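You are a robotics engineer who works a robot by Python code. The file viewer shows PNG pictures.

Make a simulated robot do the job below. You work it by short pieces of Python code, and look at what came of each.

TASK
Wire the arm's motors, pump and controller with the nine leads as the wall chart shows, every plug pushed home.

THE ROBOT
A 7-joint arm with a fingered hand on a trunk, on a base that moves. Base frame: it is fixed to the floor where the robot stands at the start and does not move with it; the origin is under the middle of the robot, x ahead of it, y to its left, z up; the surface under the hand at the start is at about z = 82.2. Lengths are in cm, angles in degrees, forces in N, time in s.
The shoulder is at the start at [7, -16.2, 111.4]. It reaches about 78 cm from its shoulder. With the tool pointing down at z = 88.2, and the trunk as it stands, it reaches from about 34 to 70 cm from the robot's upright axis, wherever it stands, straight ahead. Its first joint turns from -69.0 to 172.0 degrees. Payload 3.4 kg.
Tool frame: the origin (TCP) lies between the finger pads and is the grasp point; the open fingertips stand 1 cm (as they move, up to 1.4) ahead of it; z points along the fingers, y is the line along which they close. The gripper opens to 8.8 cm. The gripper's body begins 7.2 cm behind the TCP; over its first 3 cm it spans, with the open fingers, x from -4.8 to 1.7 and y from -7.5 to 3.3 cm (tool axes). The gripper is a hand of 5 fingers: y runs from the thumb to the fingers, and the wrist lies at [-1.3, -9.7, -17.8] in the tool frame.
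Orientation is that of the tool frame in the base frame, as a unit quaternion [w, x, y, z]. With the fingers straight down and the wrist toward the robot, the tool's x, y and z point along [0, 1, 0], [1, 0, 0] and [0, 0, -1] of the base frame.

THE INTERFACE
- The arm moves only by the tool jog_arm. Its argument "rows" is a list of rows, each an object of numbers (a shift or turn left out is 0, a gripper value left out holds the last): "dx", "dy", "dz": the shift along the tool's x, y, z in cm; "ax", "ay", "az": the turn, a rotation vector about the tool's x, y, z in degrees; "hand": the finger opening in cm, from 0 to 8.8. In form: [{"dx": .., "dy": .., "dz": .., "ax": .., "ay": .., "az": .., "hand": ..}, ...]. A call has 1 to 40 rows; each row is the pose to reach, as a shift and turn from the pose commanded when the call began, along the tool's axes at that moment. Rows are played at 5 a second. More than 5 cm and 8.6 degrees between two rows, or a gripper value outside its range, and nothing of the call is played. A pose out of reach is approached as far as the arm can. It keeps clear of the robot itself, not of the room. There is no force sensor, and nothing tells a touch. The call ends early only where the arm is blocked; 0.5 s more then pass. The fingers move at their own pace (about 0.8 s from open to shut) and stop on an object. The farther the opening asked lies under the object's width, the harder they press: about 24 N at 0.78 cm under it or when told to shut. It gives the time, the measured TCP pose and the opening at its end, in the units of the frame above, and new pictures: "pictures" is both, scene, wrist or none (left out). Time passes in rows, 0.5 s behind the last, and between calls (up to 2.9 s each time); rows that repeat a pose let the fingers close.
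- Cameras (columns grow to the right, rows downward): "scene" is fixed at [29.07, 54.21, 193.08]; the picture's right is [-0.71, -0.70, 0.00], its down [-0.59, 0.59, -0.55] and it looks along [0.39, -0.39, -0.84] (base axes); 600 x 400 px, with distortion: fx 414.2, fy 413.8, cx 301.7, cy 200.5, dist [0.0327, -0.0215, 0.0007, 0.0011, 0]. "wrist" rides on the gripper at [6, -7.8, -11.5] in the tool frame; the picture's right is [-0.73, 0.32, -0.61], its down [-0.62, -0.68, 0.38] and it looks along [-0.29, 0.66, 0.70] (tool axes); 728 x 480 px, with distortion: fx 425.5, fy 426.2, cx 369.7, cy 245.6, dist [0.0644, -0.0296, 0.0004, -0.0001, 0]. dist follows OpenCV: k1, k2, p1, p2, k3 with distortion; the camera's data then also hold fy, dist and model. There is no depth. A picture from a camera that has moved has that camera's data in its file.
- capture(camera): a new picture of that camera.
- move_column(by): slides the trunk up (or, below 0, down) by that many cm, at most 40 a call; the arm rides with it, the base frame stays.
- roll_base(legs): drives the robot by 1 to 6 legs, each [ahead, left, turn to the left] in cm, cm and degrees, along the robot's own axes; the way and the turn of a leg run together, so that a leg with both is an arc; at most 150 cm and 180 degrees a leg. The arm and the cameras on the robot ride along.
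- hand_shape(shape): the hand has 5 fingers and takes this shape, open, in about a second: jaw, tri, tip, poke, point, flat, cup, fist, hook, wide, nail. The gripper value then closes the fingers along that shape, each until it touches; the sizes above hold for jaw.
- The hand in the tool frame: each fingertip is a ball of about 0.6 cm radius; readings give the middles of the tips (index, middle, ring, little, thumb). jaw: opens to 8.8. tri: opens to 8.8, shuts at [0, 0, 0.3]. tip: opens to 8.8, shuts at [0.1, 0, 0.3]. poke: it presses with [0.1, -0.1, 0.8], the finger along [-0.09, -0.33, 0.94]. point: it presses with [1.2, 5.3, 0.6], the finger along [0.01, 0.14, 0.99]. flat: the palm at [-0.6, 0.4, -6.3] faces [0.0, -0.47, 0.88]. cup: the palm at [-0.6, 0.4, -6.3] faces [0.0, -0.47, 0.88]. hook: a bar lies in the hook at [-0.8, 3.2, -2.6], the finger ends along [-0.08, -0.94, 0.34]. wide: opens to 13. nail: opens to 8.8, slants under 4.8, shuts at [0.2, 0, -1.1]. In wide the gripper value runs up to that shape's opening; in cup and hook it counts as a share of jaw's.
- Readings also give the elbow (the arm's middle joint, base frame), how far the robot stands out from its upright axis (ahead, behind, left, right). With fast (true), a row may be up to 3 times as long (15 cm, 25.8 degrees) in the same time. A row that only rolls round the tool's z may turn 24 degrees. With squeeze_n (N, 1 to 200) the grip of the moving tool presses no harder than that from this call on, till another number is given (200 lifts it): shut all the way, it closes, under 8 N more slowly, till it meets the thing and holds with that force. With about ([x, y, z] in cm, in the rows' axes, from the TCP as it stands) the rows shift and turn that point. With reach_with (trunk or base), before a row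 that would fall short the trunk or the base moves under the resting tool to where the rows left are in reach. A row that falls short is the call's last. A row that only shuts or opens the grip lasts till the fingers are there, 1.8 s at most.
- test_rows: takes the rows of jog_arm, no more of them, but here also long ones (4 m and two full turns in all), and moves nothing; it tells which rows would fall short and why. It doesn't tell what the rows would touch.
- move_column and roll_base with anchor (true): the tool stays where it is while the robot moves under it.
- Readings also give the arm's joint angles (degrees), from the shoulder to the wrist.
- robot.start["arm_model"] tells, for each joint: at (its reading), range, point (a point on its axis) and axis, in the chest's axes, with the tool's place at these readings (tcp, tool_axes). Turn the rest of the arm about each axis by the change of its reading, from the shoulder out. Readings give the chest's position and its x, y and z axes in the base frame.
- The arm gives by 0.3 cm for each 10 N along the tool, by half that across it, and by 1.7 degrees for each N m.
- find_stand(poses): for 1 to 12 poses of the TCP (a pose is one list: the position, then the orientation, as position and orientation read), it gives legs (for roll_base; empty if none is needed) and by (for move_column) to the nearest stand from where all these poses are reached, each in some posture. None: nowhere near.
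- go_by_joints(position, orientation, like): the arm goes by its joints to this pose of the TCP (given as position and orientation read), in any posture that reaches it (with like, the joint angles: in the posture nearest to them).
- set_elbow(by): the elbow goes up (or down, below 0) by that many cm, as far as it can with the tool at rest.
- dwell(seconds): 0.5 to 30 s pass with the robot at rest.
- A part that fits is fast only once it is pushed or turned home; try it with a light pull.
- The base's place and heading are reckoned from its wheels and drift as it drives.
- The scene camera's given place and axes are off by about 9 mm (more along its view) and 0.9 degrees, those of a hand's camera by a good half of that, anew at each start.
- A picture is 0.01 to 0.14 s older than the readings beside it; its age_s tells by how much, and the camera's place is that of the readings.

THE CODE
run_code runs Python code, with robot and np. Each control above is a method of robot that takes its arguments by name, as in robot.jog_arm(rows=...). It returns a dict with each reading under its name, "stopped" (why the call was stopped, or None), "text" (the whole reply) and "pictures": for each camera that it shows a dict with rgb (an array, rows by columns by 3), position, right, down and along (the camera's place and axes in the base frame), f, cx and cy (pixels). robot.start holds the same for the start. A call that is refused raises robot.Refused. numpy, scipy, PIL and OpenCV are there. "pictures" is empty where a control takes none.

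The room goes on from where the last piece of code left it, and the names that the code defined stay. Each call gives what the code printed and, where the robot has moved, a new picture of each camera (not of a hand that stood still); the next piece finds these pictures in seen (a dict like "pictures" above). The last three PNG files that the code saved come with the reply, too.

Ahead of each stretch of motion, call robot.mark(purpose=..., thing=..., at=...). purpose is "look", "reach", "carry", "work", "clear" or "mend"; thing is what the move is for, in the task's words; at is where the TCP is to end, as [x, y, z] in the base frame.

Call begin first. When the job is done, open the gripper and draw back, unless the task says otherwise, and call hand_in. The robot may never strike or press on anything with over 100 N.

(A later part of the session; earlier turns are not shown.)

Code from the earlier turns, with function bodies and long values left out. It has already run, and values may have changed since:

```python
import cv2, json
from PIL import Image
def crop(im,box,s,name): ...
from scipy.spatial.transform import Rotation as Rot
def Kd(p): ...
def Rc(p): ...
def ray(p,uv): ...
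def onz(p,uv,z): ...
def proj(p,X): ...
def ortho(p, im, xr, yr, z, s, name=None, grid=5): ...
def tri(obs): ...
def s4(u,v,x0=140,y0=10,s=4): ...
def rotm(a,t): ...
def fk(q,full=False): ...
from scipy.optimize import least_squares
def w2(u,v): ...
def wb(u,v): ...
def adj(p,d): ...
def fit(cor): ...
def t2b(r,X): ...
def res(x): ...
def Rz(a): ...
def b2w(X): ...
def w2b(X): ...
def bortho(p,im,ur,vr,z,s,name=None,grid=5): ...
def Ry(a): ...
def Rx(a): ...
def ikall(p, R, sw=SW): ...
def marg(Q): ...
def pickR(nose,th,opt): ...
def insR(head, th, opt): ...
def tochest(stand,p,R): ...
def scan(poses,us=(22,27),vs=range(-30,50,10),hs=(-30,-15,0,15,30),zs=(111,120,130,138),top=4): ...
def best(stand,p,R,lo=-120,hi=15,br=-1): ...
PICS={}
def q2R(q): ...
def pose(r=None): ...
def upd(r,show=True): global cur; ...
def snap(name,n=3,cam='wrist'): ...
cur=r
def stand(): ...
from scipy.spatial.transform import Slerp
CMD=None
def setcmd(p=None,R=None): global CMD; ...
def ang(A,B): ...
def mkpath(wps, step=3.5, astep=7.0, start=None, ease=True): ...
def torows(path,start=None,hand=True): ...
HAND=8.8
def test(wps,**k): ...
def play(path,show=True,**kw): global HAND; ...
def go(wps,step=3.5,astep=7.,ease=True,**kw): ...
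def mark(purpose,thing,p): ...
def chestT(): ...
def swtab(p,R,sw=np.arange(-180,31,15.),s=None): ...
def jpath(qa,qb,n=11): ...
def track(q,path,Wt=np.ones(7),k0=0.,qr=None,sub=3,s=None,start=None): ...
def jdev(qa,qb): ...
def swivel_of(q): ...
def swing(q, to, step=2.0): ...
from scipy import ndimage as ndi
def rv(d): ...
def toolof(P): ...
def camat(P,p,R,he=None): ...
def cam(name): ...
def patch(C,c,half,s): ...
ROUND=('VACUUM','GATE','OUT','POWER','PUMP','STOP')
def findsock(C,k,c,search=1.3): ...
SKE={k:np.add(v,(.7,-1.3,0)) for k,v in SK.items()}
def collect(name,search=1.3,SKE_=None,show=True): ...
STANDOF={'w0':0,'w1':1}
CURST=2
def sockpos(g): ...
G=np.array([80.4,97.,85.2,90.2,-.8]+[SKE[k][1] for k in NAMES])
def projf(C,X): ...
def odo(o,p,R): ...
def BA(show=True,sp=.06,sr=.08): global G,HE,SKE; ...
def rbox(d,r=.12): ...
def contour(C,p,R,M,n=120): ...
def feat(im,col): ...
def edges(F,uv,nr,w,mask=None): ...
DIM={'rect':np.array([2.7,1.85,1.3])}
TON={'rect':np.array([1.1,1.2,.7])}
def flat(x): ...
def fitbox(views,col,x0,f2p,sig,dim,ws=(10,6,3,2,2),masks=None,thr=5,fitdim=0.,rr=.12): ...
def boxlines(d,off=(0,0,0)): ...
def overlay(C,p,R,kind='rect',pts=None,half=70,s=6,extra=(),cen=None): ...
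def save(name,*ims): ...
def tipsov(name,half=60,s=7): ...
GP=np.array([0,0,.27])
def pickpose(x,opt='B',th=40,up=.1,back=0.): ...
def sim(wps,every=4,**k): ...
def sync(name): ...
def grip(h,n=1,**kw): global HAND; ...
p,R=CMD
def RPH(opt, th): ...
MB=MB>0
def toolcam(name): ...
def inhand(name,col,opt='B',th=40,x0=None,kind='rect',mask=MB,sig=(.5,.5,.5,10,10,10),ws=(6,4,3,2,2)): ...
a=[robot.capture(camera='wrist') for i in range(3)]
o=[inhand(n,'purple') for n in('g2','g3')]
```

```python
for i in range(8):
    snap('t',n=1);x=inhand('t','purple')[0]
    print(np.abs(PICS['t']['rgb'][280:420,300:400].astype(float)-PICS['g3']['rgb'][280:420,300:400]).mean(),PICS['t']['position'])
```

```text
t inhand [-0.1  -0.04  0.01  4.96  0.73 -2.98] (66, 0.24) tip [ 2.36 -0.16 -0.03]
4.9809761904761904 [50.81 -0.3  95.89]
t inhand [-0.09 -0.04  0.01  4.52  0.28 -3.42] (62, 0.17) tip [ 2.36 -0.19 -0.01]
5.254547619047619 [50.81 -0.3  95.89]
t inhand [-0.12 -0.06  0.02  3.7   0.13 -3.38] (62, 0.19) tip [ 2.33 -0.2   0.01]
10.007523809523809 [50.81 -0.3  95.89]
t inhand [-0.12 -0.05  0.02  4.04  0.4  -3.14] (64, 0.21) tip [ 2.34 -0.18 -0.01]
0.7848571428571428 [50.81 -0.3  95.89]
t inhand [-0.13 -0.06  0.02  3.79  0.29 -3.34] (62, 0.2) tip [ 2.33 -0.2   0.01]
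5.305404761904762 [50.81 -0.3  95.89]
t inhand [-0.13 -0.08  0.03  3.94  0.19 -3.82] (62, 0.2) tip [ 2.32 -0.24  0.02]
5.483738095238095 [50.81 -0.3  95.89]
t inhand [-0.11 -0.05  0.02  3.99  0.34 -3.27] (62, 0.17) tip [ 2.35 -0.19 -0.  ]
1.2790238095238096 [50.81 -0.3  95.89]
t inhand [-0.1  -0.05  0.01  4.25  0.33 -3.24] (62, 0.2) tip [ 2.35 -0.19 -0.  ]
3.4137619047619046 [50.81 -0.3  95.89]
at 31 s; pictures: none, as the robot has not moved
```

```python
def snap(name,n=3,cam='wrist'):
    ps=[robot.capture(camera=cam) for i in range(n+1)][1:]
    P=dict(ps[-1]['pictures'][cam]);P['rgb']=np.mean([a['pictures'][cam]['rgb'] for a in ps],0).round().astype(np.uint8)
    P['tp'],P['tR']=pose();P['tips']=np.array(cur['fingertips']);P['base']=cur['robot x, y, heading'];P['cmd']=CMD
    P['position']=w2b(P['position'])
    for k in('right','down','along'): P[k]=w2b(P[k])
    PICS[name]=P;STANDOF[name]=CURST;return P
def prof(im,uv,nr,t):
    X=(uv[:,None]+nr[:,None]*t[None,:,None]).astype(np.float32);return cv2.remap(im,X[...,0],X[...,1],cv2.INTER_CUBIC,borderMode=cv2.BORDER_REPLICATE)
def peak(g,t,w):
    gg=g*np.exp(-.5*(t/(w*1.2))**2);gg[:,np.abs(t)>w]=-1e9;i=gg.argmax(1).clip(1,len(t)-2);k=np.arange(len(g));a,b,c_=g[k,i-1],g[k,i],g[k,i+1]
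    return t[i]+.25*np.clip(.5*(a-c_)/np.minimum(a-2*b+c_,-1e-6),-1,1),b
def feats(C,p,R,d,cn,rr):
    # returns groups: (type, function(d,cn)->points in plug frame, normals in the picture)
    out=[];M=rbox(d,rr);i0,i1,f,nr=contour(C,p,R,M,140)
    sil=lambda d,cn,rr:(lambda M:M[i0]*(1-f)+M[i1]*f)(rbox(d,rr))
    cl=R.T@(C['position']-p);ph=np.arctan2(cl[2],cl[1]);rho=np.hypot(cl[1],cl[2])
    ring=lambda x,r,a:np.stack([x+0*a,r*np.cos(a),r*np.sin(a)],1)
    sl=(cn[0]-cn[1])/cn[2];da=np.arccos(np.clip((cn[0]+sl*(cl[0]+d[0]/2))/rho,-1,1))
    a=np.linspace(0,2*np.pi,24);cone=np.concatenate([ring(-d[0]/2,cn[0],a),ring(-d[0]/2-cn[2],cn[1],a),ring(-d[0]/2-cn[2]-.6,.3,a)])
    hull=cv2.convexHull(projf(C,cone@R.T+p).astype(np.float32));uv=projf(C,sil(d,cn,rr)@R.T+p)
    keep=np.array([cv2.pointPolygonTest(hull,(float(u),float(v)),True)<-2.5 for u,v in uv]) if cl[0]<-d[0]/2 else np.array([cv2.pointPolygonTest(hull,(float(u),float(v)),True)<-2.5 for u,v in uv])
    out.append(('sil',lambda d,cn,rr:sil(d,cn,rr)[keep],nr[keep]))
    def nrm(P,cen):
        uv=projf(C,P@R.T+p);t=np.gradient(uv,axis=0);n=np.stack([t[:,1],-t[:,0]],1);n/=np.linalg.norm(n,axis=1)[:,None]
        return n*np.sign(((uv-projf(C,np.atleast_2d(cen)@R.T+p))*n).sum(1))[:,None]
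    s=np.linspace(.08,.9,10)
    for sg in(1,-1):
        fn=lambda d,cn,rr,sg=sg:ring(-d[0]/2-s*cn[2],cn[0]+s*(cn[1]-cn[0]),np.full(len(s),ph+sg*da))
        out.append(('rgb',fn,nrm(fn(d,cn,rr),[-d[0]/2-cn[2]/2,0,0])))
    if cl[0]<-d[0]/2-2:
        a1=ph+np.linspace(-1,1,18)*da*.9;fn=lambda d,cn,rr:ring(-d[0]/2,cn[0],a1);out.append(('lum',fn,nrm(fn(d,cn,rr),[-d[0]/2,0,0])))
        a2=ph+np.linspace(-1,1,14)*1.3;fn=lambda d,cn,rr:ring(-d[0]/2-cn[2],cn[3],a2);out.append(('val',fn,nrm(fn(d,cn,rr),[-d[0]/2-cn[2],0,0])))
    return out
CONE={'rect':np.array([.43,.29,.85,.25])};RR={'rect':.12}
def fitplug(items,col,x0,sig,kind='rect',ws=(6,4,3,2,2),fitdim=0.,prior=None):
    # items: (camera, x->pose, mask)
    n=len(x0);x=np.r_[x0,DIM[kind],CONE[kind],RR[kind]].astype(float);x00=x.copy();sg=np.r_[sig,np.full(8,fitdim)]
    free=sg>0;IM=[(feat(C['rgb'],col),C['rgb'].astype(np.float32)) for C,_,_ in items]
    for w in ws:
        D=[];t=np.arange(-w-3,w+3.01,.25)
        for (C,f2p,mask),(F,rgb) in zip(items,IM):
            p,R=f2p(x[:n]);sh=(x[n:n+3],x[n+3:n+7],x[n+7])
            for ty,fn,nr in feats(C,p,R,*sh):
                uv=projf(C,fn(*sh)@R.T+p)
                if ty=='sil': g=-ndi.gaussian_filter1d(prof(F,uv,nr,t),3,axis=1,order=1)*4
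                elif ty=='rgb': g=np.linalg.norm(ndi.gaussian_filter1d(prof(rgb,uv,nr,t),3,axis=1,order=1),axis=2)*4/1.7
                elif ty=='lum': g=-ndi.gaussian_filter1d(prof(rgb,uv,nr,t).mean(2),3,axis=1,order=1)*4
                else: g=ndi.gaussian_filter1d(prof(rgb,uv,nr,t).mean(2),3,axis=1,order=2)*16
                off,b=peak(g,t,w);e=uv+nr*off[:,None];ok=(e[:,0]>3)&(e[:,0]<724)&(e[:,1]>3)&(e[:,1]<476)&(np.abs(off)<w-.2)&(b>max(3,.25*np.percentile(b,80)))
                if mask is not None:
                    for dd in(0,2.5):
                        q=(e+dd*nr).round().astype(int);ok&=~mask[q[:,1].clip(0,479),q[:,0].clip(0,727)]
                if ok.any(): D.append((C,f2p,fn,ok,nr[ok],e[ok]))
        fs=max(.5,w/4)
        def res(y):
            z=x.copy();z[free]=y;sh=(z[n:n+3],z[n+3:n+7],z[n+7]);r=[]
            for C,f2p,fn,ok,nr,e in D:
                p,R=f2p(z[:n]);r.append(((projf(C,fn(*sh)[ok]@R.T+p)-e)*nr).sum(1))
            r=np.concatenate(r);res.raw=r;r=np.sign(r)*fs*np.sqrt(np.log1p((r/fs)**2))
            return np.concatenate([r,((z-x00)[free]/sg[free])]+([prior(z[:n])] if prior else []))
        so=least_squares(res,x[free],x_scale=sg[free]);x[free]=so.x
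    res(so.x);sd=np.sqrt(np.diag(np.linalg.inv(so.jac.T@so.jac)))*.5
    pts=[np.concatenate([d[5] for d in D if d[0] is C] or [np.zeros((0,2))]) for C,_,_ in items]
    return x[:n],x[n:],(len(res.raw),round(float(np.median(np.abs(res.raw))),2)),pts,sd
# shape from the lying plugs
Cs=[cam(k) for k in('w5','w8','w9')]
items=[(Cs[0],lambda x:flat(x[0:4]),None),(Cs[1],lambda x:flat(np.r_[x[0:3]+x[8:11],x[3]]),None),(Cs[2],lambda x:flat(np.r_[x[0:3]+x[11:14],x[3]]),MB&(np.arange(480)[:,None]>364)),
       (dict(Cs[0]),lambda x:flat(x[4:8]),None),(dict(Cs[1]),lambda x:flat(np.r_[x[4:7]+x[8:11],x[7]]),None),(cam('w0'),lambda x:flat(x[0:4]),None),(cam('w0'),lambda x:flat(x[4:8]),None)]
x,sh,qq,pts,sd=fitplug(items,'purple',[53.68,-15.88,83.1,-93.86,49.32,-15.58,83.1,-93.8,0,0,-.05,0,0,-.1],[1,1,1,5]*2+[.1]*6,fitdim=.2)
print(x,sh,qq,sd);DIM['rect'],CONE['rect'],RR['rect']=sh[:3],sh[3:7],sh[7]
save('a.png',*[overlay(C,*f(x),pts=pt,half=65,s=5) for (C,f,m),pt in list(zip(items,pts))[1:4]])
```

```text
[ 53.68 -15.9   83.09 -94.11  49.33 -15.59  83.09 -94.13   0.07  -0.01  -0.08   0.07  -0.02  -0.15] [2.77 1.79 1.39 0.39 0.29 0.88 0.22 0.23] (1119, 0.17) [0.   0.01 0.01 0.08 0.   0.01 0.01 0.06 0.   0.01 0.01 0.01 0.02 0.01 0.01 0.   0.01 0.   0.   0.01 0.01 0.01]
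at 31 s; pictures: a.png
```

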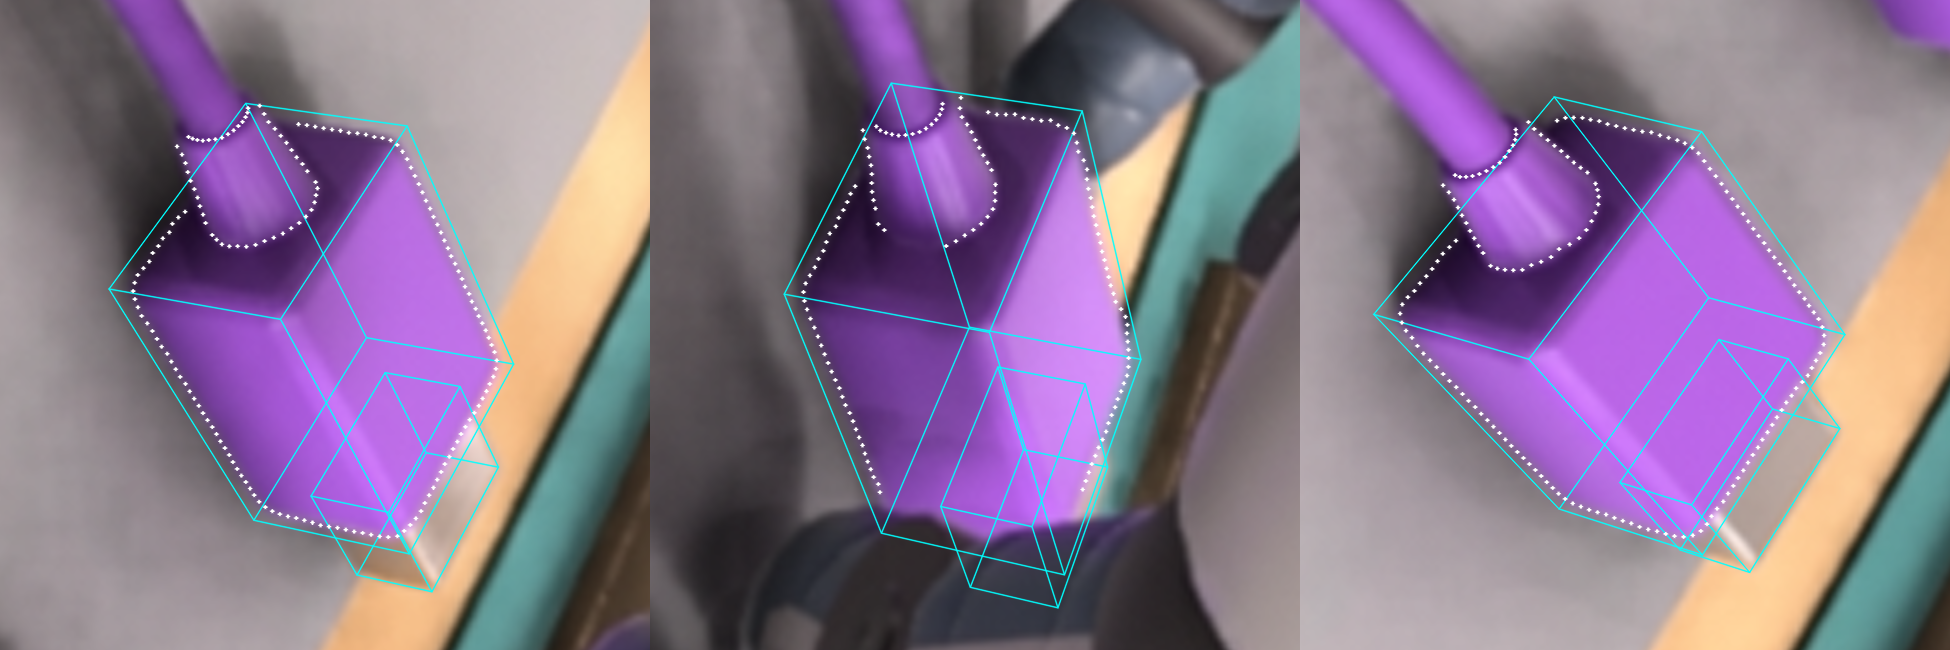

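```python
def inhand(name,col,opt='B',th=40,x0=None,kind='rect',mask=MB,sig=(.5,.5,.5,10,10,10),ws=(6,4,3,2,2),ysig=None,show=True):
    R0_=RPH(opt,th);f=lambda x:(GP+R0_@x[:3],R0_@rv(x[3:6]));T=PICS[name]['tips'];ym=(T[0,1]+T[4,1])/2
    pr=None if ysig is None else (lambda x:[(f(x)[0][1]-ym)/ysig*.5])
    x,sh,qq,pts,sd=fitplug([(toolcam(name),f,mask)],col,np.zeros(6) if x0 is None else x0,sig,kind,ws,prior=pr)
    p,R=f(x);tip=p+R[:,0]*(DIM[kind][0]/2+TON[kind][0])
    if show: print(name,'inhand',x,qq,'tip',R0_.T@(tip-GP),'sd',sd,'y',round(p[1],2),round(ym,2))
    return x,p,R,overlay(toolcam(name),p,R,kind,pts=pts[0],half=55,s=6)
o=[inhand(n,'purple') for n in('w9','g1','g3')]
oo=[inhand(n,'purple',ysig=.04) for n in('g1','g3')]
p9,R9=toolof(PICS['w9']);print('w9 expected',np.degrees(Rot.from_matrix(RPH('B',40).T@R9.T@Rz(-94.1)).as_rotvec()))
save('a.png',*[a[3] for a in o])
```

```text
w9 inhand [ 0.03 -0.06  0.01 -0.27 -0.14 -0.41] (105, 0.18) tip [ 2.51 -0.08  0.02] sd [0.04 0.04 0.02 0.66 0.22 0.32] y -0.06 -0.04
g1 inhand [-0.12 -0.24  0.21 -5.08 -2.08  0.53] (108, 0.24) tip [ 2.37 -0.22  0.3 ] sd [0.05 0.04 0.03 0.64 0.25 0.37] y -0.24 -0.08
g3 inhand [-0.09 -0.04  0.01  2.52 -0.49 -3.94] (113, 0.16) tip [ 2.39 -0.21  0.03] sd [0.04 0.03 0.02 0.69 0.22 0.33] y -0.04 -0.05
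g1 inhand [ 0.   -0.12  0.13 -4.18 -1.38  2.11] (110, 0.27) tip [ 2.49 -0.03  0.19] sd [0.04 0.03 0.02 0.59 0.27 0.37] y -0.12 -0.08
g3 inhand [-0.09 -0.04  0.01  2.49 -0.48 -3.94] (113, 0.17) tip [ 2.39 -0.21  0.03] sd [0.03 0.03 0.02 0.62 0.22 0.32] y -0.04 -0.05
w9 expected [-0.18  0.16 -0.29]
at 31 s; pictures: a.png
```

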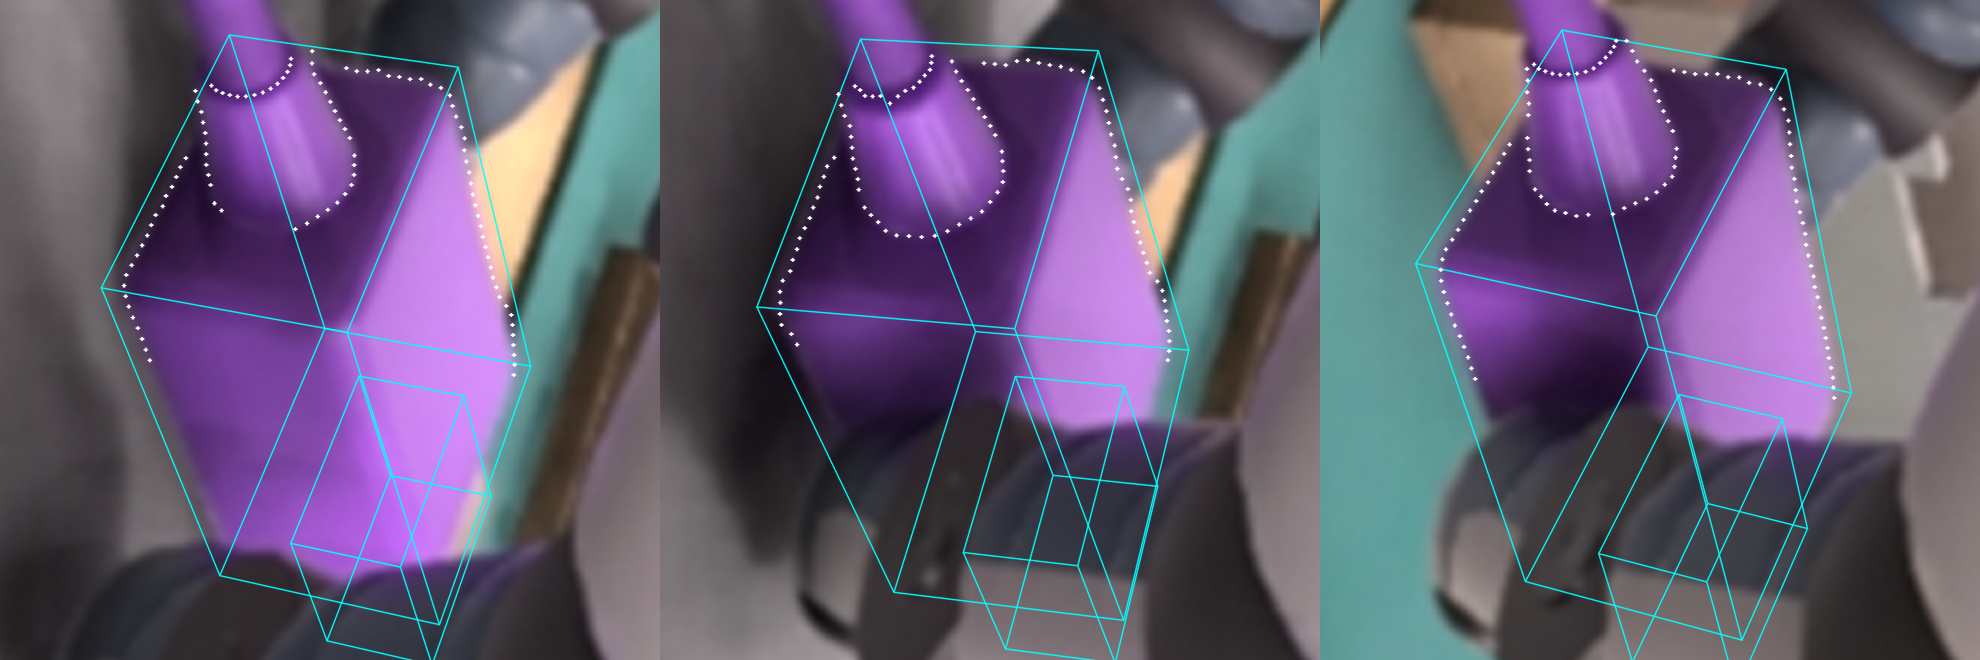

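```python
def plugR(head,opt):
    # plug axes when it stands in a socket, fingers pointing along head
    return insR(head,40,opt)@RPH(opt,40)
def tcpfor(k,h,ph,Rh,opt='B',head=None,kind='rect',off=(0,0)):
    # TCP pose that puts the tongue's tip h above socket k
    Rw=plugR(G[4] if head is None else head,opt);R=Rw@Rh.T;tip=ph+Rh[:,0]*(DIM[kind][0]/2+TON[kind][0])
    return SKE[k]+[off[0],off[1],h]-R@tip,R
_,ph,Rh,_=o[2]
p,R=tcpfor('FLANGE',3,ph,Rh,off=(-4.5,1));print(p)
wp=[((67,-5,94),Slerp([0,1],Rot.from_matrix([CMD[1],R]))(.5).as_matrix()),(p,R)]
sim(wp);test(wp)
go(wp);snap('g4');collect('g4');o4=inhand('g4','purple',x0=o[2][0]);print(cur['fingertips']);save('a.png',o4[3])
```

```text
[75.41  2.53 91.26]
sim: worst 0.0 0.0 min margin 20.0 end [  6.  -0.  82.  92.  10. -32.  42.] 10
19 rows: every row is in reach
fingertips at the last pose, as now bent (base frame): [[73.7, -17.4, 91.0], [69.7, -14.8, 93.7], [68.4, -14.4, 92.9], [67.5, -14.1, 92.4], [74.2, -14.9, 91.0]]
t 36.3 p [75.59  2.5  91.17] w 1.42 q [13.9, -1.1, 90.2, 92.6, 14.9, -33.9, 27.0] stop None
  err [ 0.19 -0.03 -0.09] [-0.11  0.27 -0.07]
   g4 FOREARM [79.88 -7.26 85.68] [0.93 1.3  1.2 ]
g4 inhand [-0.21 -0.1  -0.04  0.99  1.48 -8.14] (75, 0.25) tip [ 2.25 -0.45 -0.1 ] sd [0.12 0.12 0.08 2.37 0.33 0.65] y -0.1 0.0
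[[0.2, 1.29, 0.39], [-0.7, -0.18, -4.95], [-2.15, -0.43, -5.5], [-3.1, -0.51, -5.91], [0.05, -1.29, 0.2]]
at 37 s; pictures: scene, wrist, a.png
```

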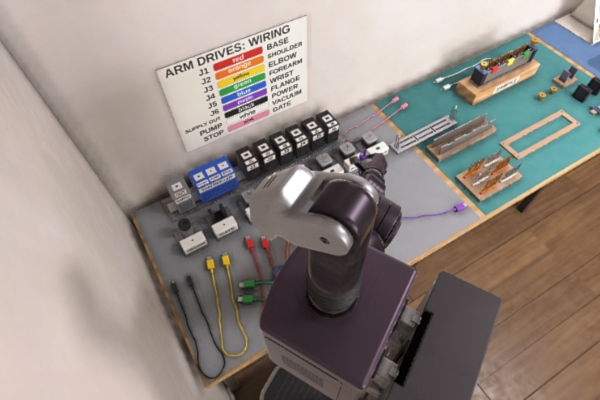

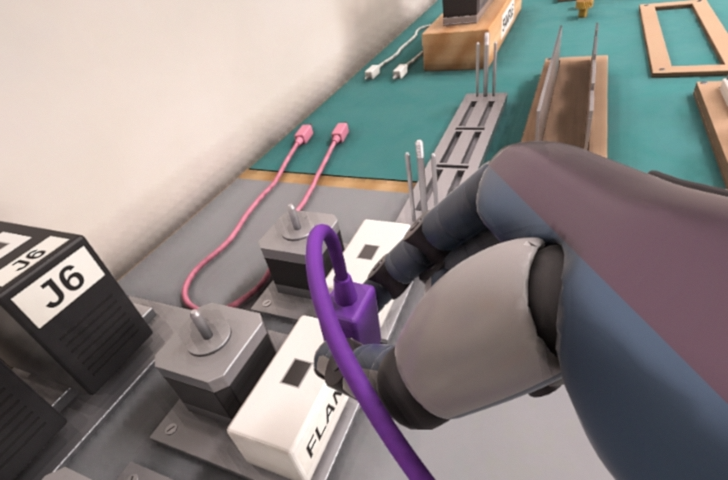

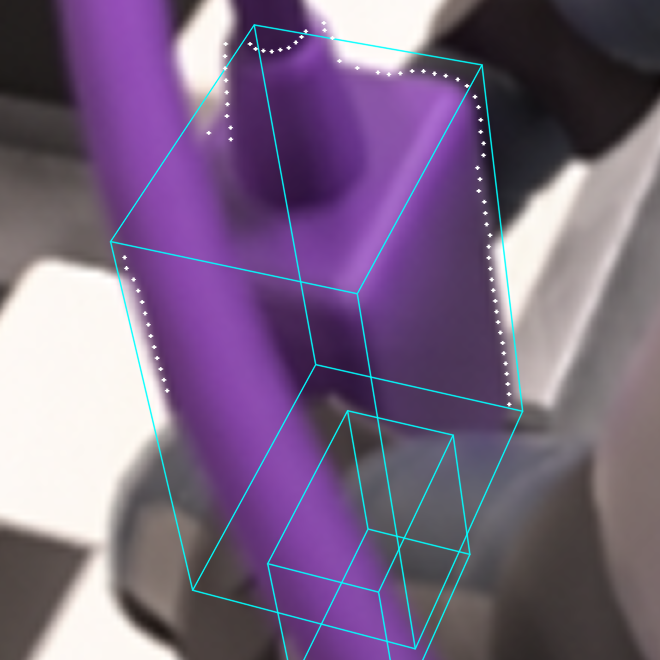

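```python
snap('g4',n=6);crop(PICS['g4']['rgb'],(270,250,410,400),8,'a.png')
g=(PICS['g4']['rgb']/255.)**.6;crop((g*255).astype(np.uint8),(310,265,395,360),12,'b.png')
print(PICS['g4']['rgb'][372,276:316:2]);print(PICS['g4']['rgb'][320,372:390])
```

```text
[[255 250 243]
 [254 250 242]
 [255 250 243]
 [255 250 243]
 [255 249 241]
 [195 183 177]
 [ 90  80  77]
 [ 76  68  64]
 [ 78  69  65]
 [ 79  70  67]
 [ 79  70  66]
 [ 81  72  68]
 [ 83  73  70]
 [ 86  76  73]
 [ 90  79  76]
 [162 149 144]
 [248 236 229]
 [255 250 242]
 [255 250 243]
 [208 198 191]]
[[ 80  55  94]
 [ 79  56  93]
 [ 78  55  91]
 [ 78  56  91]
 [ 78  56  89]
 [ 81  61  88]
 [134 116 132]
 [213 199 203]
 [252 241 237]
 [254 246 239]
 [252 242 234]
 [240 229 223]
 [206 194 189]
 [173 162 158]
 [159 148 146]
 [162 152 150]
 [168 158 156]
 [167 157 155]]
at 37 s; pictures: a.png, b.png
```

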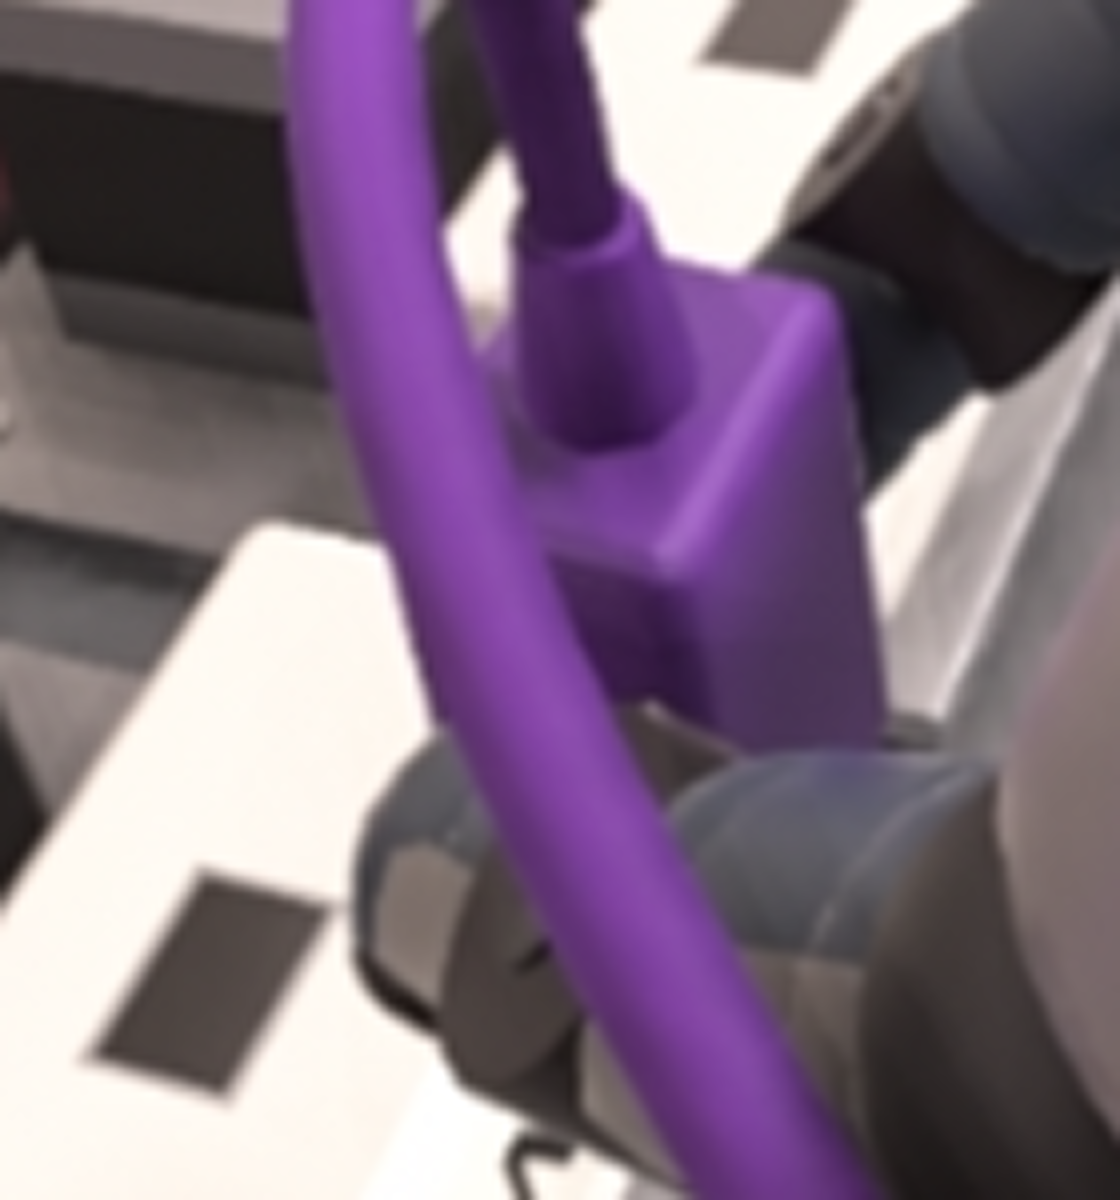

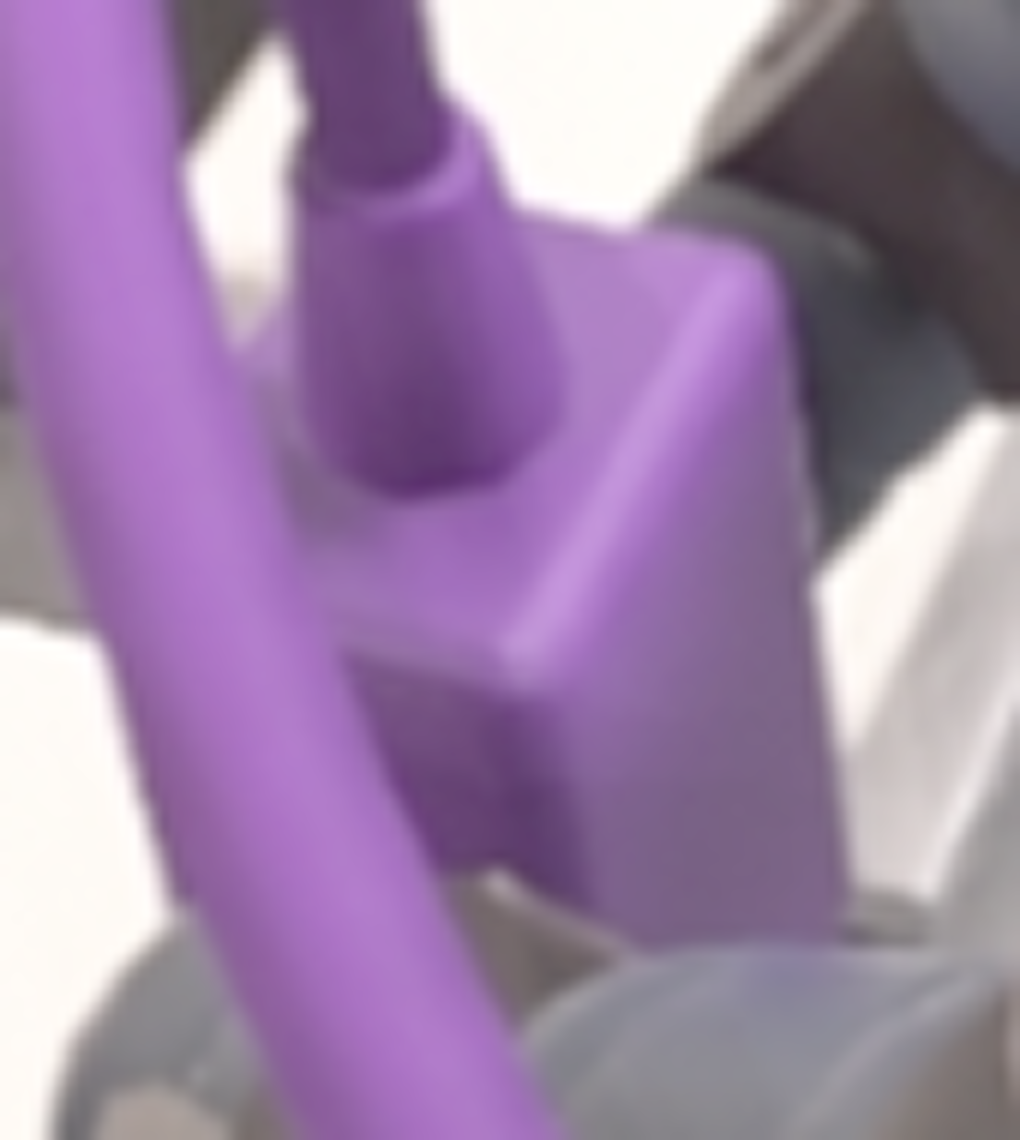

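```python
def findsock(C,k,c,search=1.3):
    c=np.array(c,float)
    if (c-C['position'])@C['along']<3: return None
    uv=proj(C,c)[0]
    if not(0<uv[0]<728 and 0<uv[1]<480): return None
    if (C['position']-c)[2]/np.linalg.norm(C['position']-c)<.25: return None
    im,U,V,_=patch(C,c,2.4,30);g=im.mean(2);ok=g>-100
    if ok.mean()<.4: return None
    hi=np.percentile(g[ok&(np.hypot(U-c[0],V-c[1])<1.3)],85);dark=g<hi*.62;lab,n=ndi.label(dark)
    bst=None
    for i in range(1,n+1):
        m=lab==i;a=m.sum()/900
        if m[0].any() or m[-1].any() or m[:,0].any() or m[:,-1].any(): continue
        if not((.08<a<.6) if k in ROUND else (.95<a<1.6)): continue
        d=np.hypot(U[m].mean()-c[0],V[m].mean()-c[1])
        if d<search and(bst is None or d<bst[0]): bst=(d,m)
    if bst is None: return None
    m=bst[1];ring=ndi.binary_dilation(m,iterations=11)&~ndi.binary_dilation(m,iterations=7);md=ndi.binary_dilation(m,iterations=5)&~ndi.binary_dilation(dark&~m,iterations=2)
    w0=np.percentile(g[ring],60)
    if (np.abs(g[ring]-w0)<.15*w0).mean()<.7: return None
    b0=np.percentile(g[m],50);w=np.clip(((w0-g)/(w0-b0)-.2)/.5,0,1)*md
    cu,cv_=(w*U).sum()/w.sum(),(w*V).sum()/w.sum()
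    su,sv=np.sqrt(12*(w*(U-cu)**2).sum()/w.sum()),np.sqrt(12*(w*(V-cv_)**2).sum()/w.sum())
    if k not in ROUND and(abs(su-.95)>.09 or abs(sv-1.33)>.09): return None
    X=np.array([cu,cv_,c[2]]);return proj(C,X)[0],X,(su,sv,w.sum()/900)
def fitplug(items,col,x0,sig,kind='rect',ws=(6,4,3,2,2),fitdim=0.,prior=None):
    n=len(x0);x=np.r_[x0,DIM[kind],CONE[kind],RR[kind]].astype(float);x00=x.copy();sg=np.r_[sig,np.full(8,fitdim)]
    free=sg>0;IM=[(feat(C['rgb'],col),C['rgb'].astype(np.float32),((C['rgb']/255.)**2.2*255).astype(np.float32)) for C,_,_ in items]
    gf=lambda a,o=1:ndi.gaussian_filter1d(a,2.5,axis=1,order=o)*4**o
    for w in ws:
        D=[];t=np.arange(-w-3,w+3.01,.25)
        for (C,f2p,mask),(F,rgb,lin) in zip(items,IM):
            p,R=f2p(x[:n]);sh=(x[n:n+3],x[n+3:n+7],x[n+7])
            for ty,fn,nr in feats(C,p,R,*sh):
                uv=projf(C,fn(*sh)@R.T+p)
                if ty=='sil': g=-gf(prof(F,uv,nr,t))
                elif ty=='rgb': g=np.linalg.norm(gf(prof(rgb,uv,nr,t)),axis=2)/1.7
                else:
                    g=gf(prof(rgb,uv,nr,t).mean(2),1 if ty=='lum' else 2);gm=g.mean(0)*np.exp(-.5*(t/w)**2);g=g*np.sign(gm[np.abs(gm).argmax()])
                    if ty=='val':
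                        pr=prof(rgb,uv,nr,t).mean((0,2));top=(R[2,0]<-.5) if C.get('upR') is None else ((C['upR']@R)[2,0]<-.5)
                        g=gf(prof(rgb,uv,nr,t).mean(2),2)*(-1 if top else 1)
                off,b=peak(g,t,w);ok=(np.abs(off)<w-.2)&(b>max(2,.2*np.percentile(b,80)))
                e=uv+nr*off[:,None]
                if ty!='val':
                    t2=np.arange(-4,4.01,.25);o2,_=peak(np.linalg.norm(gf(prof(lin,e,nr,t2)),axis=2),t2,1.5);ok&=np.abs(o2)<1.4;e=e+nr*o2[:,None]
                ok&=(e[:,0]>3)&(e[:,0]<724)&(e[:,1]>3)&(e[:,1]<476)
                if mask is not None:
                    for dd in(0,2.5):
                        q=(e+dd*nr).round().astype(int);ok&=~mask[q[:,1].clip(0,479),q[:,0].clip(0,727)]
                if ok.any(): D.append((C,f2p,fn,ok,nr[ok],e[ok]))
        fs=max(.5,w/4)
        def res(y):
            z=x.copy();z[free]=y;sh=(z[n:n+3],z[n+3:n+7],z[n+7]);r=[]
            for C,f2p,fn,ok,nr,e in D:
                p,R=f2p(z[:n]);r.append(((projf(C,fn(*sh)[ok]@R.T+p)-e)*nr).sum(1))
            r=np.concatenate(r);res.raw=r;r=np.sign(r)*fs*np.sqrt(np.log1p((r/fs)**2))
            return np.concatenate([r,((z-x00)[free]/sg[free])]+([prior(z[:n])] if prior else []))
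        so=least_squares(res,x[free],x_scale=sg[free]);x[free]=so.x
    res(so.x);sd=np.sqrt(np.diag(np.linalg.inv(so.jac.T@so.jac)))*.5
    pts=[np.concatenate([d[5] for d in D if d[0] is C] or [np.zeros((0,2))]) for C,_,_ in items]
    return x[:n],x[n:],(len(res.raw),round(float(np.median(np.abs(res.raw))),2)),pts,sd
def toolcam(name):
    C=camat(PICS[name],np.zeros(3),np.eye(3));C['upR']=PICS[name]['tR'];return C
x,sh,qq,pts,sd=fitplug(items,'purple',[53.68,-15.88,83.1,-93.86,49.32,-15.58,83.1,-93.8,0,0,-.05,0,0,-.1],[1,1,1,5]*2+[.1]*6,fitdim=.2)
print(x,sh,qq);DIM['rect'],CONE['rect'],RR['rect']=sh[:3],sh[3:7],sh[7]
for n in ['w1','w2','w3','w4','w6','w7','g4']: collect(n,show=n=='g4')
collect('w0');BA()
def cmask(line,r,base=MB):
    m=base.astype(np.uint8).copy();cv2.polylines(m,[np.array(line,np.int32)],False,1,int(2*r));return m>0
mk=cmask([(314,250),(315,280),(322,305),(334,333)],8)
o=[inhand('g4','purple',x0=o4[0],mask=mk,ysig=ys) for ys in(None,.05)]+[inhand('g3','purple')]
save('a.png',*[a[3] for a in o])
```

```text
[ 53.68 -15.9   83.09 -94.07  49.33 -15.6   83.09 -94.07   0.06   0.03  -0.05   0.06   0.01  -0.14] [2.75 1.75 1.35 0.38 0.28 0.89 0.22 0.17] (1101, 0.28)
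   g4 FLANGE [80.02  1.65 85.68] [0.95 1.34 1.27]
   g4 FOREARM [79.88 -7.26 85.68] [0.95 1.32 1.24]
   w0 FLANGE [80.11  1.57 85.68] [0.95 1.33 1.25]
   w0 FOREARM [79.95 -7.41 85.68] [0.95 1.33 1.25]
cost 4.481946505114239 90
HE [-0.32  0.32  0.15 -0.05  0.26 -0.04] +- [0.08 0.08 0.15 0.1  0.07 0.11]
G [80.51 96.28 85.62 91.23 -0.91] +- [0.09 0.1  0.15 0.15 0.1 ]
[58.39 48.4  37.42 28.43 19.44 10.46  1.47 -7.51 55.4  48.41 44.41 40.42 32.43 26.44 20.45 14.45  8.46  2.47]
{0: array([ 0.39, -0.14, -0.04]), 1: array([ 0.2 , -0.02,  0.05])}
w1 [ 0.   -0.    0.   -0.01 -0.01  0.  ]
w2 [-0.01  0.03  0.01  0.04  0.01  0.02]
w3 [ 0.02 -0.01 -0.04 -0.02 -0.    0.04]
w4 [-0.   -0.02  0.02  0.   -0.   -0.03]
w6 [ 0.    0.03  0.01  0.03 -0.   -0.01]
w7 [-0.   -0.05 -0.   -0.    0.   -0.01]
w0 [ 0.   -0.   -0.02 -0.02  0.02 -0.  ]
g4 [-0.01  0.01  0.03 -0.01 -0.   -0.02]
g4 inhand [-0.24 -0.1  -0.1   4.82  1.64 -6.35] (93, 0.17) tip [ 2.22 -0.37 -0.18] sd [0.05 0.04 0.03 1.12 0.28 0.44] y -0.1 0.0
g4 inhand [-0.19 -0.05 -0.13  5.96  1.74 -6.11] (94, 0.21) tip [ 2.27 -0.31 -0.22] sd [0.04 0.03 0.02 1.02 0.29 0.43] y -0.05 0.0
g3 inhand [-0.23 -0.11  0.    2.11 -0.28 -3.41] (115, 0.16) tip [ 2.24 -0.26  0.01] sd [0.04 0.03 0.02 0.64 0.21 0.31] y -0.11 -0.05
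at 37 s; pictures: a.png
```

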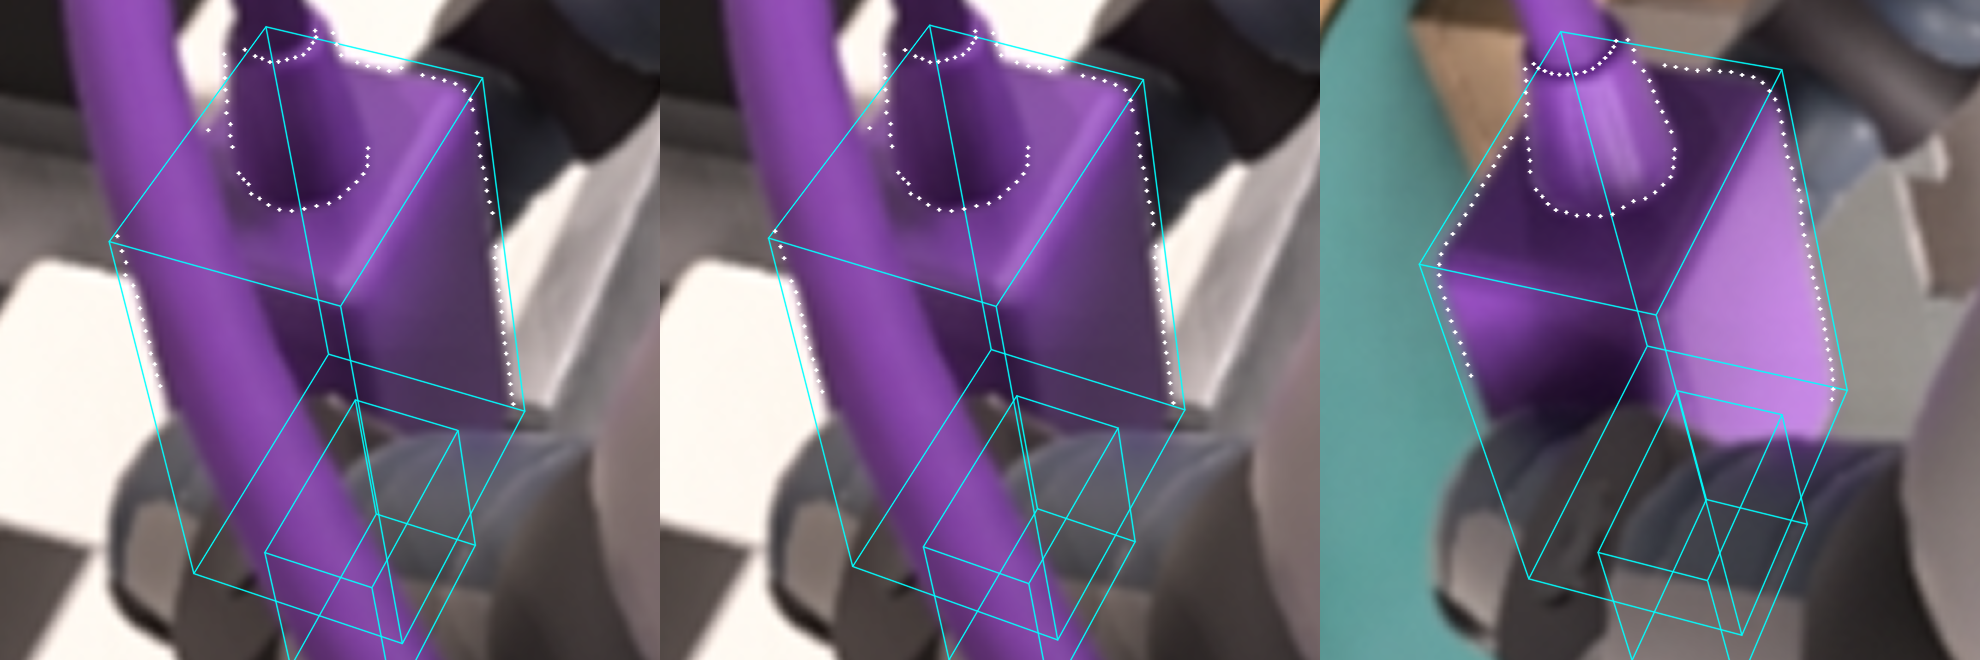

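```python
import inspect
GAM=1.
def fitplug(items,col,x0,sig,kind='rect',ws=(6,4,3,2,2),fitdim=0.,prior=None):
    n=len(x0);x=np.r_[x0,DIM[kind],CONE[kind],RR[kind]].astype(float);x00=x.copy();sg=np.r_[sig,np.full(8,fitdim)]
    free=sg>0;IM=[(feat(C['rgb'],col),C['rgb'].astype(np.float32),((C['rgb']/255.)**(GAM or 1)*255).astype(np.float32)) for C,_,_ in items]
    gf=lambda a,o=1:ndi.gaussian_filter1d(a,2.5,axis=1,order=o)*4**o
    for w in ws:
        D=[];t=np.arange(-w-3,w+3.01,.25)
        for (C,f2p,mask),(F,rgb,lin) in zip(items,IM):
            p,R=f2p(x[:n]);sh=(x[n:n+3],x[n+3:n+7],x[n+7]);top=((R if C.get('upR') is None else C['upR']@R)[2,0]<-.5)
            for ty,fn,nr in feats(C,p,R,*sh):
                uv=projf(C,fn(*sh)@R.T+p)
                if len(uv)==0: continue
                if ty=='sil': g=-gf(prof(F,uv,nr,t)) if col not in('black','white') else np.linalg.norm(gf(prof(rgb**.6*9,uv,nr,t)),axis=2)/1.7
                elif ty=='rgb': g=np.linalg.norm(gf(prof(rgb,uv,nr,t)),axis=2)/1.7
                elif ty=='lum': g=gf(prof(rgb,uv,nr,t).mean(2))*(1 if top else -1)
                else: g=gf(prof(rgb,uv,nr,t).mean(2),2)*(-1 if top else 1)
                off,b=peak(g,t,w);ok=(np.abs(off)<w-.2)&(b>max(2,.15*np.percentile(b,80)))
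                e=uv+nr*off[:,None]
                if ty!='val' and GAM:
                    t2=np.arange(-4,4.01,.25);o2,_=peak(np.linalg.norm(gf(prof(lin,e,nr,t2)),axis=2),t2,1.5);ok&=np.abs(o2)<1.4;e=e+nr*o2[:,None]
                ok&=(e[:,0]>3)&(e[:,0]<724)&(e[:,1]>3)&(e[:,1]<476)
                if mask is not None:
                    for dd in(0,2.5):
                        q=(e+dd*nr).round().astype(int);ok&=~mask[q[:,1].clip(0,479),q[:,0].clip(0,727)]
                if ok.any(): D.append((C,f2p,fn,ok,nr[ok],e[ok]))
        fs=max(.5,w/4)
        def res(y):
            z=x.copy();z[free]=y;sh=(z[n:n+3],z[n+3:n+7],z[n+7]);r=[]
            for C,f2p,fn,ok,nr,e in D:
                p,R=f2p(z[:n]);r.append(((projf(C,fn(*sh)[ok]@R.T+p)-e)*nr).sum(1))
            r=np.concatenate(r);res.raw=r;r=np.sign(r)*fs*np.sqrt(np.log1p((r/fs)**2))
            return np.concatenate([r,((z-x00)[free]/sg[free])]+([prior(z[:n])] if prior else []))
        so=least_squares(res,x[free],x_scale=sg[free]);x[free]=so.x
    res(so.x);sd=np.sqrt(np.diag(np.linalg.inv(so.jac.T@so.jac)))*.5
    pts=[np.concatenate([d[5] for d in D if d[0] is C] or [np.zeros((0,2))]) for C,_,_ in items]
    return x[:n],x[n:],(len(res.raw),round(float(np.median(np.abs(res.raw))),3)),pts,sd
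Cs=[cam(k) for k in('w5','w8','w9')]
items=[(Cs[0],lambda x:flat(x[0:4]),None),(Cs[1],lambda x:flat(np.r_[x[0:3]+x[8:11],x[3]]),None),(Cs[2],lambda x:flat(np.r_[x[0:3]+x[11:14],x[3]]),MB&(np.arange(480)[:,None]>364)),
       (dict(Cs[0]),lambda x:flat(x[4:8]),None),(dict(Cs[1]),lambda x:flat(np.r_[x[4:7]+x[8:11],x[7]]),None),(cam('w0'),lambda x:flat(x[0:4]+np.r_[x[14:17],0]),None),(cam('w0'),lambda x:flat(x[4:8]+np.r_[x[14:17],0]),None)]
SHP={}
for GAM in (0,.7,1.,1.4):
    x,sh,qq,pts,sd=fitplug(items,'purple',[53.68,-15.88,83.1,-93.86,49.32,-15.58,83.1,-93.8,0,0,-.05,0,0,-.1,0,0,0],[1,1,1,5]*2+[.05]*9,fitdim=.2)
    print(GAM,x,sh,qq);DIM['rect'],CONE['rect'],RR['rect']=sh[:3],sh[3:7],sh[7];SHP[GAM]=sh
    o=[inhand('g4','purple',x0=o4[0],mask=mk,ysig=ys) for ys in(None,.05)]+[inhand('g3','purple'),inhand('w9','purple')]
```

```text
0 [ 53.69 -15.92  83.   -94.05  49.34 -15.63  82.99 -94.06   0.06   0.    -0.07   0.06   0.01  -0.13   0.01   0.06   0.01] [2.79 1.81 1.4  0.39 0.29 0.89 0.22 0.25] (1121, 0.157)
g4 inhand [ 0.07  0.12 -0.25  3.22  1.65 -6.82] (103, 0.252) tip [ 2.55 -0.17 -0.33] sd [0.06 0.05 0.04 1.29 0.28 0.45] y 0.12 0.0
g4 inhand [-0.03  0.04 -0.19  1.44  1.79 -6.8 ] (102, 0.263) tip [ 2.44 -0.25 -0.28] sd [0.05 0.04 0.03 0.96 0.27 0.43] y 0.04 0.0
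g3 inhand [-0.08 -0.02 -0.07  2.67 -0.47 -3.77] (115, 0.164) tip [ 2.41 -0.18 -0.05] sd [0.04 0.03 0.02 0.69 0.22 0.32] y -0.02 -0.05
w9 inhand [ 0.03 -0.05 -0.06 -0.19 -0.13 -0.33] (109, 0.161) tip [ 2.52 -0.06 -0.05] sd [0.04 0.04 0.02 0.66 0.22 0.31] y -0.05 -0.04
0.7 [ 53.68 -15.88  83.03 -94.05  49.32 -15.58  83.02 -94.03   0.07   0.01  -0.07   0.05   0.03  -0.13   0.03  -0.    -0.02] [2.77 1.78 1.38 0.39 0.29 0.89 0.22 0.21] (1116, 0.171)
g4 inhand [-0.1   0.05 -0.19  6.79  2.57 -5.65] (98, 0.224) tip [ 2.37 -0.19 -0.32] sd [0.05 0.04 0.03 1.34 0.31 0.47] y 0.05 0.0
g4 inhand [-0.13  0.02 -0.18  6.15  2.59 -5.66] (99, 0.271) tip [ 2.34 -0.22 -0.3 ] sd [0.04 0.03 0.02 1.06 0.29 0.44] y 0.02 0.0
g3 inhand [-0.17 -0.06 -0.02  2.38 -0.34 -3.18] (114, 0.196) tip [ 2.31 -0.2  -0.01] sd [0.04 0.03 0.02 0.76 0.24 0.37] y -0.06 -0.05
w9 inhand [-0.12 -0.12  0.   -2.14  0.16  0.39] (109, 0.202) tip [ 2.36 -0.11 -0.  ] sd [0.04 0.04 0.02 0.65 0.21 0.3 ] y -0.12 -0.04
1.0 [ 53.67 -15.87  83.03 -94.04  49.32 -15.58  83.03 -94.02   0.07   0.01  -0.07   0.05   0.03  -0.13   0.03  -0.01  -0.02] [2.76 1.77 1.37 0.39 0.29 0.89 0.22 0.2 ] (1114, 0.168)
g4 inhand [-0.14  0.01 -0.17  6.32  2.42 -5.75] (101, 0.22) tip [ 2.33 -0.23 -0.29] sd [0.05 0.04 0.03 1.26 0.29 0.45] y 0.01 0.0
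g4 inhand [-0.14  0.01 -0.17  6.29  2.43 -5.77] (102, 0.228) tip [ 2.32 -0.24 -0.29] sd [0.04 0.03 0.02 1.04 0.29 0.43] y 0.01 0.0
g3 inhand [-0.19 -0.07 -0.02  2.24 -0.3  -3.16] (115, 0.175) tip [ 2.29 -0.21 -0.01] sd [0.04 0.03 0.02 0.68 0.21 0.32] y -0.07 -0.05
w9 inhand [-0.12 -0.12  0.   -2.07  0.2   0.35] (108, 0.181) tip [ 2.37 -0.11 -0.01] sd [0.04 0.04 0.02 0.65 0.22 0.3 ] y -0.12 -0.04
1.4 [ 53.67 -15.87  83.03 -94.03  49.32 -15.57  83.04 -94.02   0.07   0.01  -0.07   0.05   0.03  -0.14   0.03  -0.01  -0.03] [2.76 1.76 1.36 0.38 0.29 0.89 0.22 0.19] (1112, 0.189)
g4 inhand [-0.15 -0.02 -0.15  5.81  2.04 -6.  ] (98, 0.24) tip [ 2.31 -0.27 -0.25] sd [0.05 0.04 0.03 1.22 0.3  0.46] y -0.02 0.0
g4 inhand [-0.15 -0.01 -0.16  6.19  2.11 -5.93] (101, 0.252) tip [ 2.32 -0.26 -0.26] sd [0.04 0.03 0.02 1.04 0.29 0.44] y -0.01 0.0
g3 inhand [-0.2  -0.08 -0.01  2.2  -0.31 -3.3 ] (115, 0.162) tip [ 2.28 -0.23 -0.  ] sd [0.04 0.03 0.02 0.65 0.21 0.32] y -0.08 -0.05
w9 inhand [-0.1  -0.12 -0.   -1.95  0.14  0.2 ] (109, 0.186) tip [ 2.38 -0.11 -0.01] sd [0.04 0.04 0.02 0.67 0.21 0.3 ] y -0.12 -0.04
at 37 s; pictures: none, as the robot has not moved
```

```python
SHP={('rect',0):np.array([2.8,1.8,1.4,.39,.29,.89,.22,.25]),('rect',1):SHP[1.]};TON['rect']=np.array([1.1,1.2,.8])
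def setshape(kind,g):
    global GAM
    GAM=g;sh=SHP[(kind,g)];DIM[kind],CONE[kind],RR[kind]=sh[:3],sh[3:7],sh[7]
def inh(name,col,opt='B',th=40,x0=None,kind='rect',mask=MB,ysig=.05,**k):
    o=[]
    for g in(1,0): setshape(kind,g);o.append(inhand(name,col,opt,th,x0 if not o else o[0][0],kind,mask,ysig=ysig,show=False,**k))
    x=(o[0][0]+o[1][0])/2;R0_=RPH(opt,th);p,R=GP+R0_@x[:3],R0_@rv(x[3:6]);L=DIM[kind][0]/2+TON[kind][0]
    print(name,'inhand',x,'tips',*[R0_.T@(a[1]+a[2][:,0]*L-GP) for a in o]);return x,p,R,o[1][3]
def tipnow(name,k,ph,Rh,opt='B',head=None,kind='rect'):
    p,R=PICS[name].get('fit') or toolof(PICS[name]);tip=p+R@(ph+Rh[:,0]*(DIM[kind][0]/2+TON[kind][0]))
    e=np.degrees(Rot.from_matrix(R@Rh@plugR(G[4] if head is None else head,opt).T).as_rotvec());print('  tip-socket',tip-SKE[k],'tilt',e);return tip-SKE[k],e
H4=inh('g4','purple',x0=o4[0],mask=mk)
sync('g4');p,R=tcpfor('FLANGE',.6,*H4[1:3]);wp=[(p+[-1.2,.3,1.6],R),(p,R)];sim(wp)
go(wp,step=2);snap('g5');collect('g5');print(cur['fingertips'][0],cur['fingertips'][4])
H5=inh('g5','purple',x0=H4[0]);tipnow('g5','FLANGE',*H5[1:3]);save('a.png',H5[3])
```

```text
g4 inhand [-0.08  0.03 -0.19  4.28  2.14 -6.17] tips [ 2.34 -0.24 -0.29] [ 2.47 -0.23 -0.29]
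sim: worst 0.0 0.0 min margin 25.9 end [ 16.   6.  87.  78.  10. -26.  27.] 22
t 37.9 p [79.71  1.75 88.51] w 1.42 q [16.5, 5.0, 87.7, 78.6, 11.4, -25.8, 25.0] stop None
  err [-0.04  0.14 -0.32] [ 0.32 -0.1  -0.03]
[0.03, 1.19, 0.28] [0.05, -1.29, 0.2]
g5 inhand [-0.13 -0.   -0.08  0.99  2.58  1.49] tips [ 2.39  0.05 -0.17] [ 2.34  0.07 -0.21]
  tip-socket [-0.12 -0.09  0.39] tilt [-7.33 -0.64  3.41]
at 38 s; pictures: scene, wrist, a.png
```

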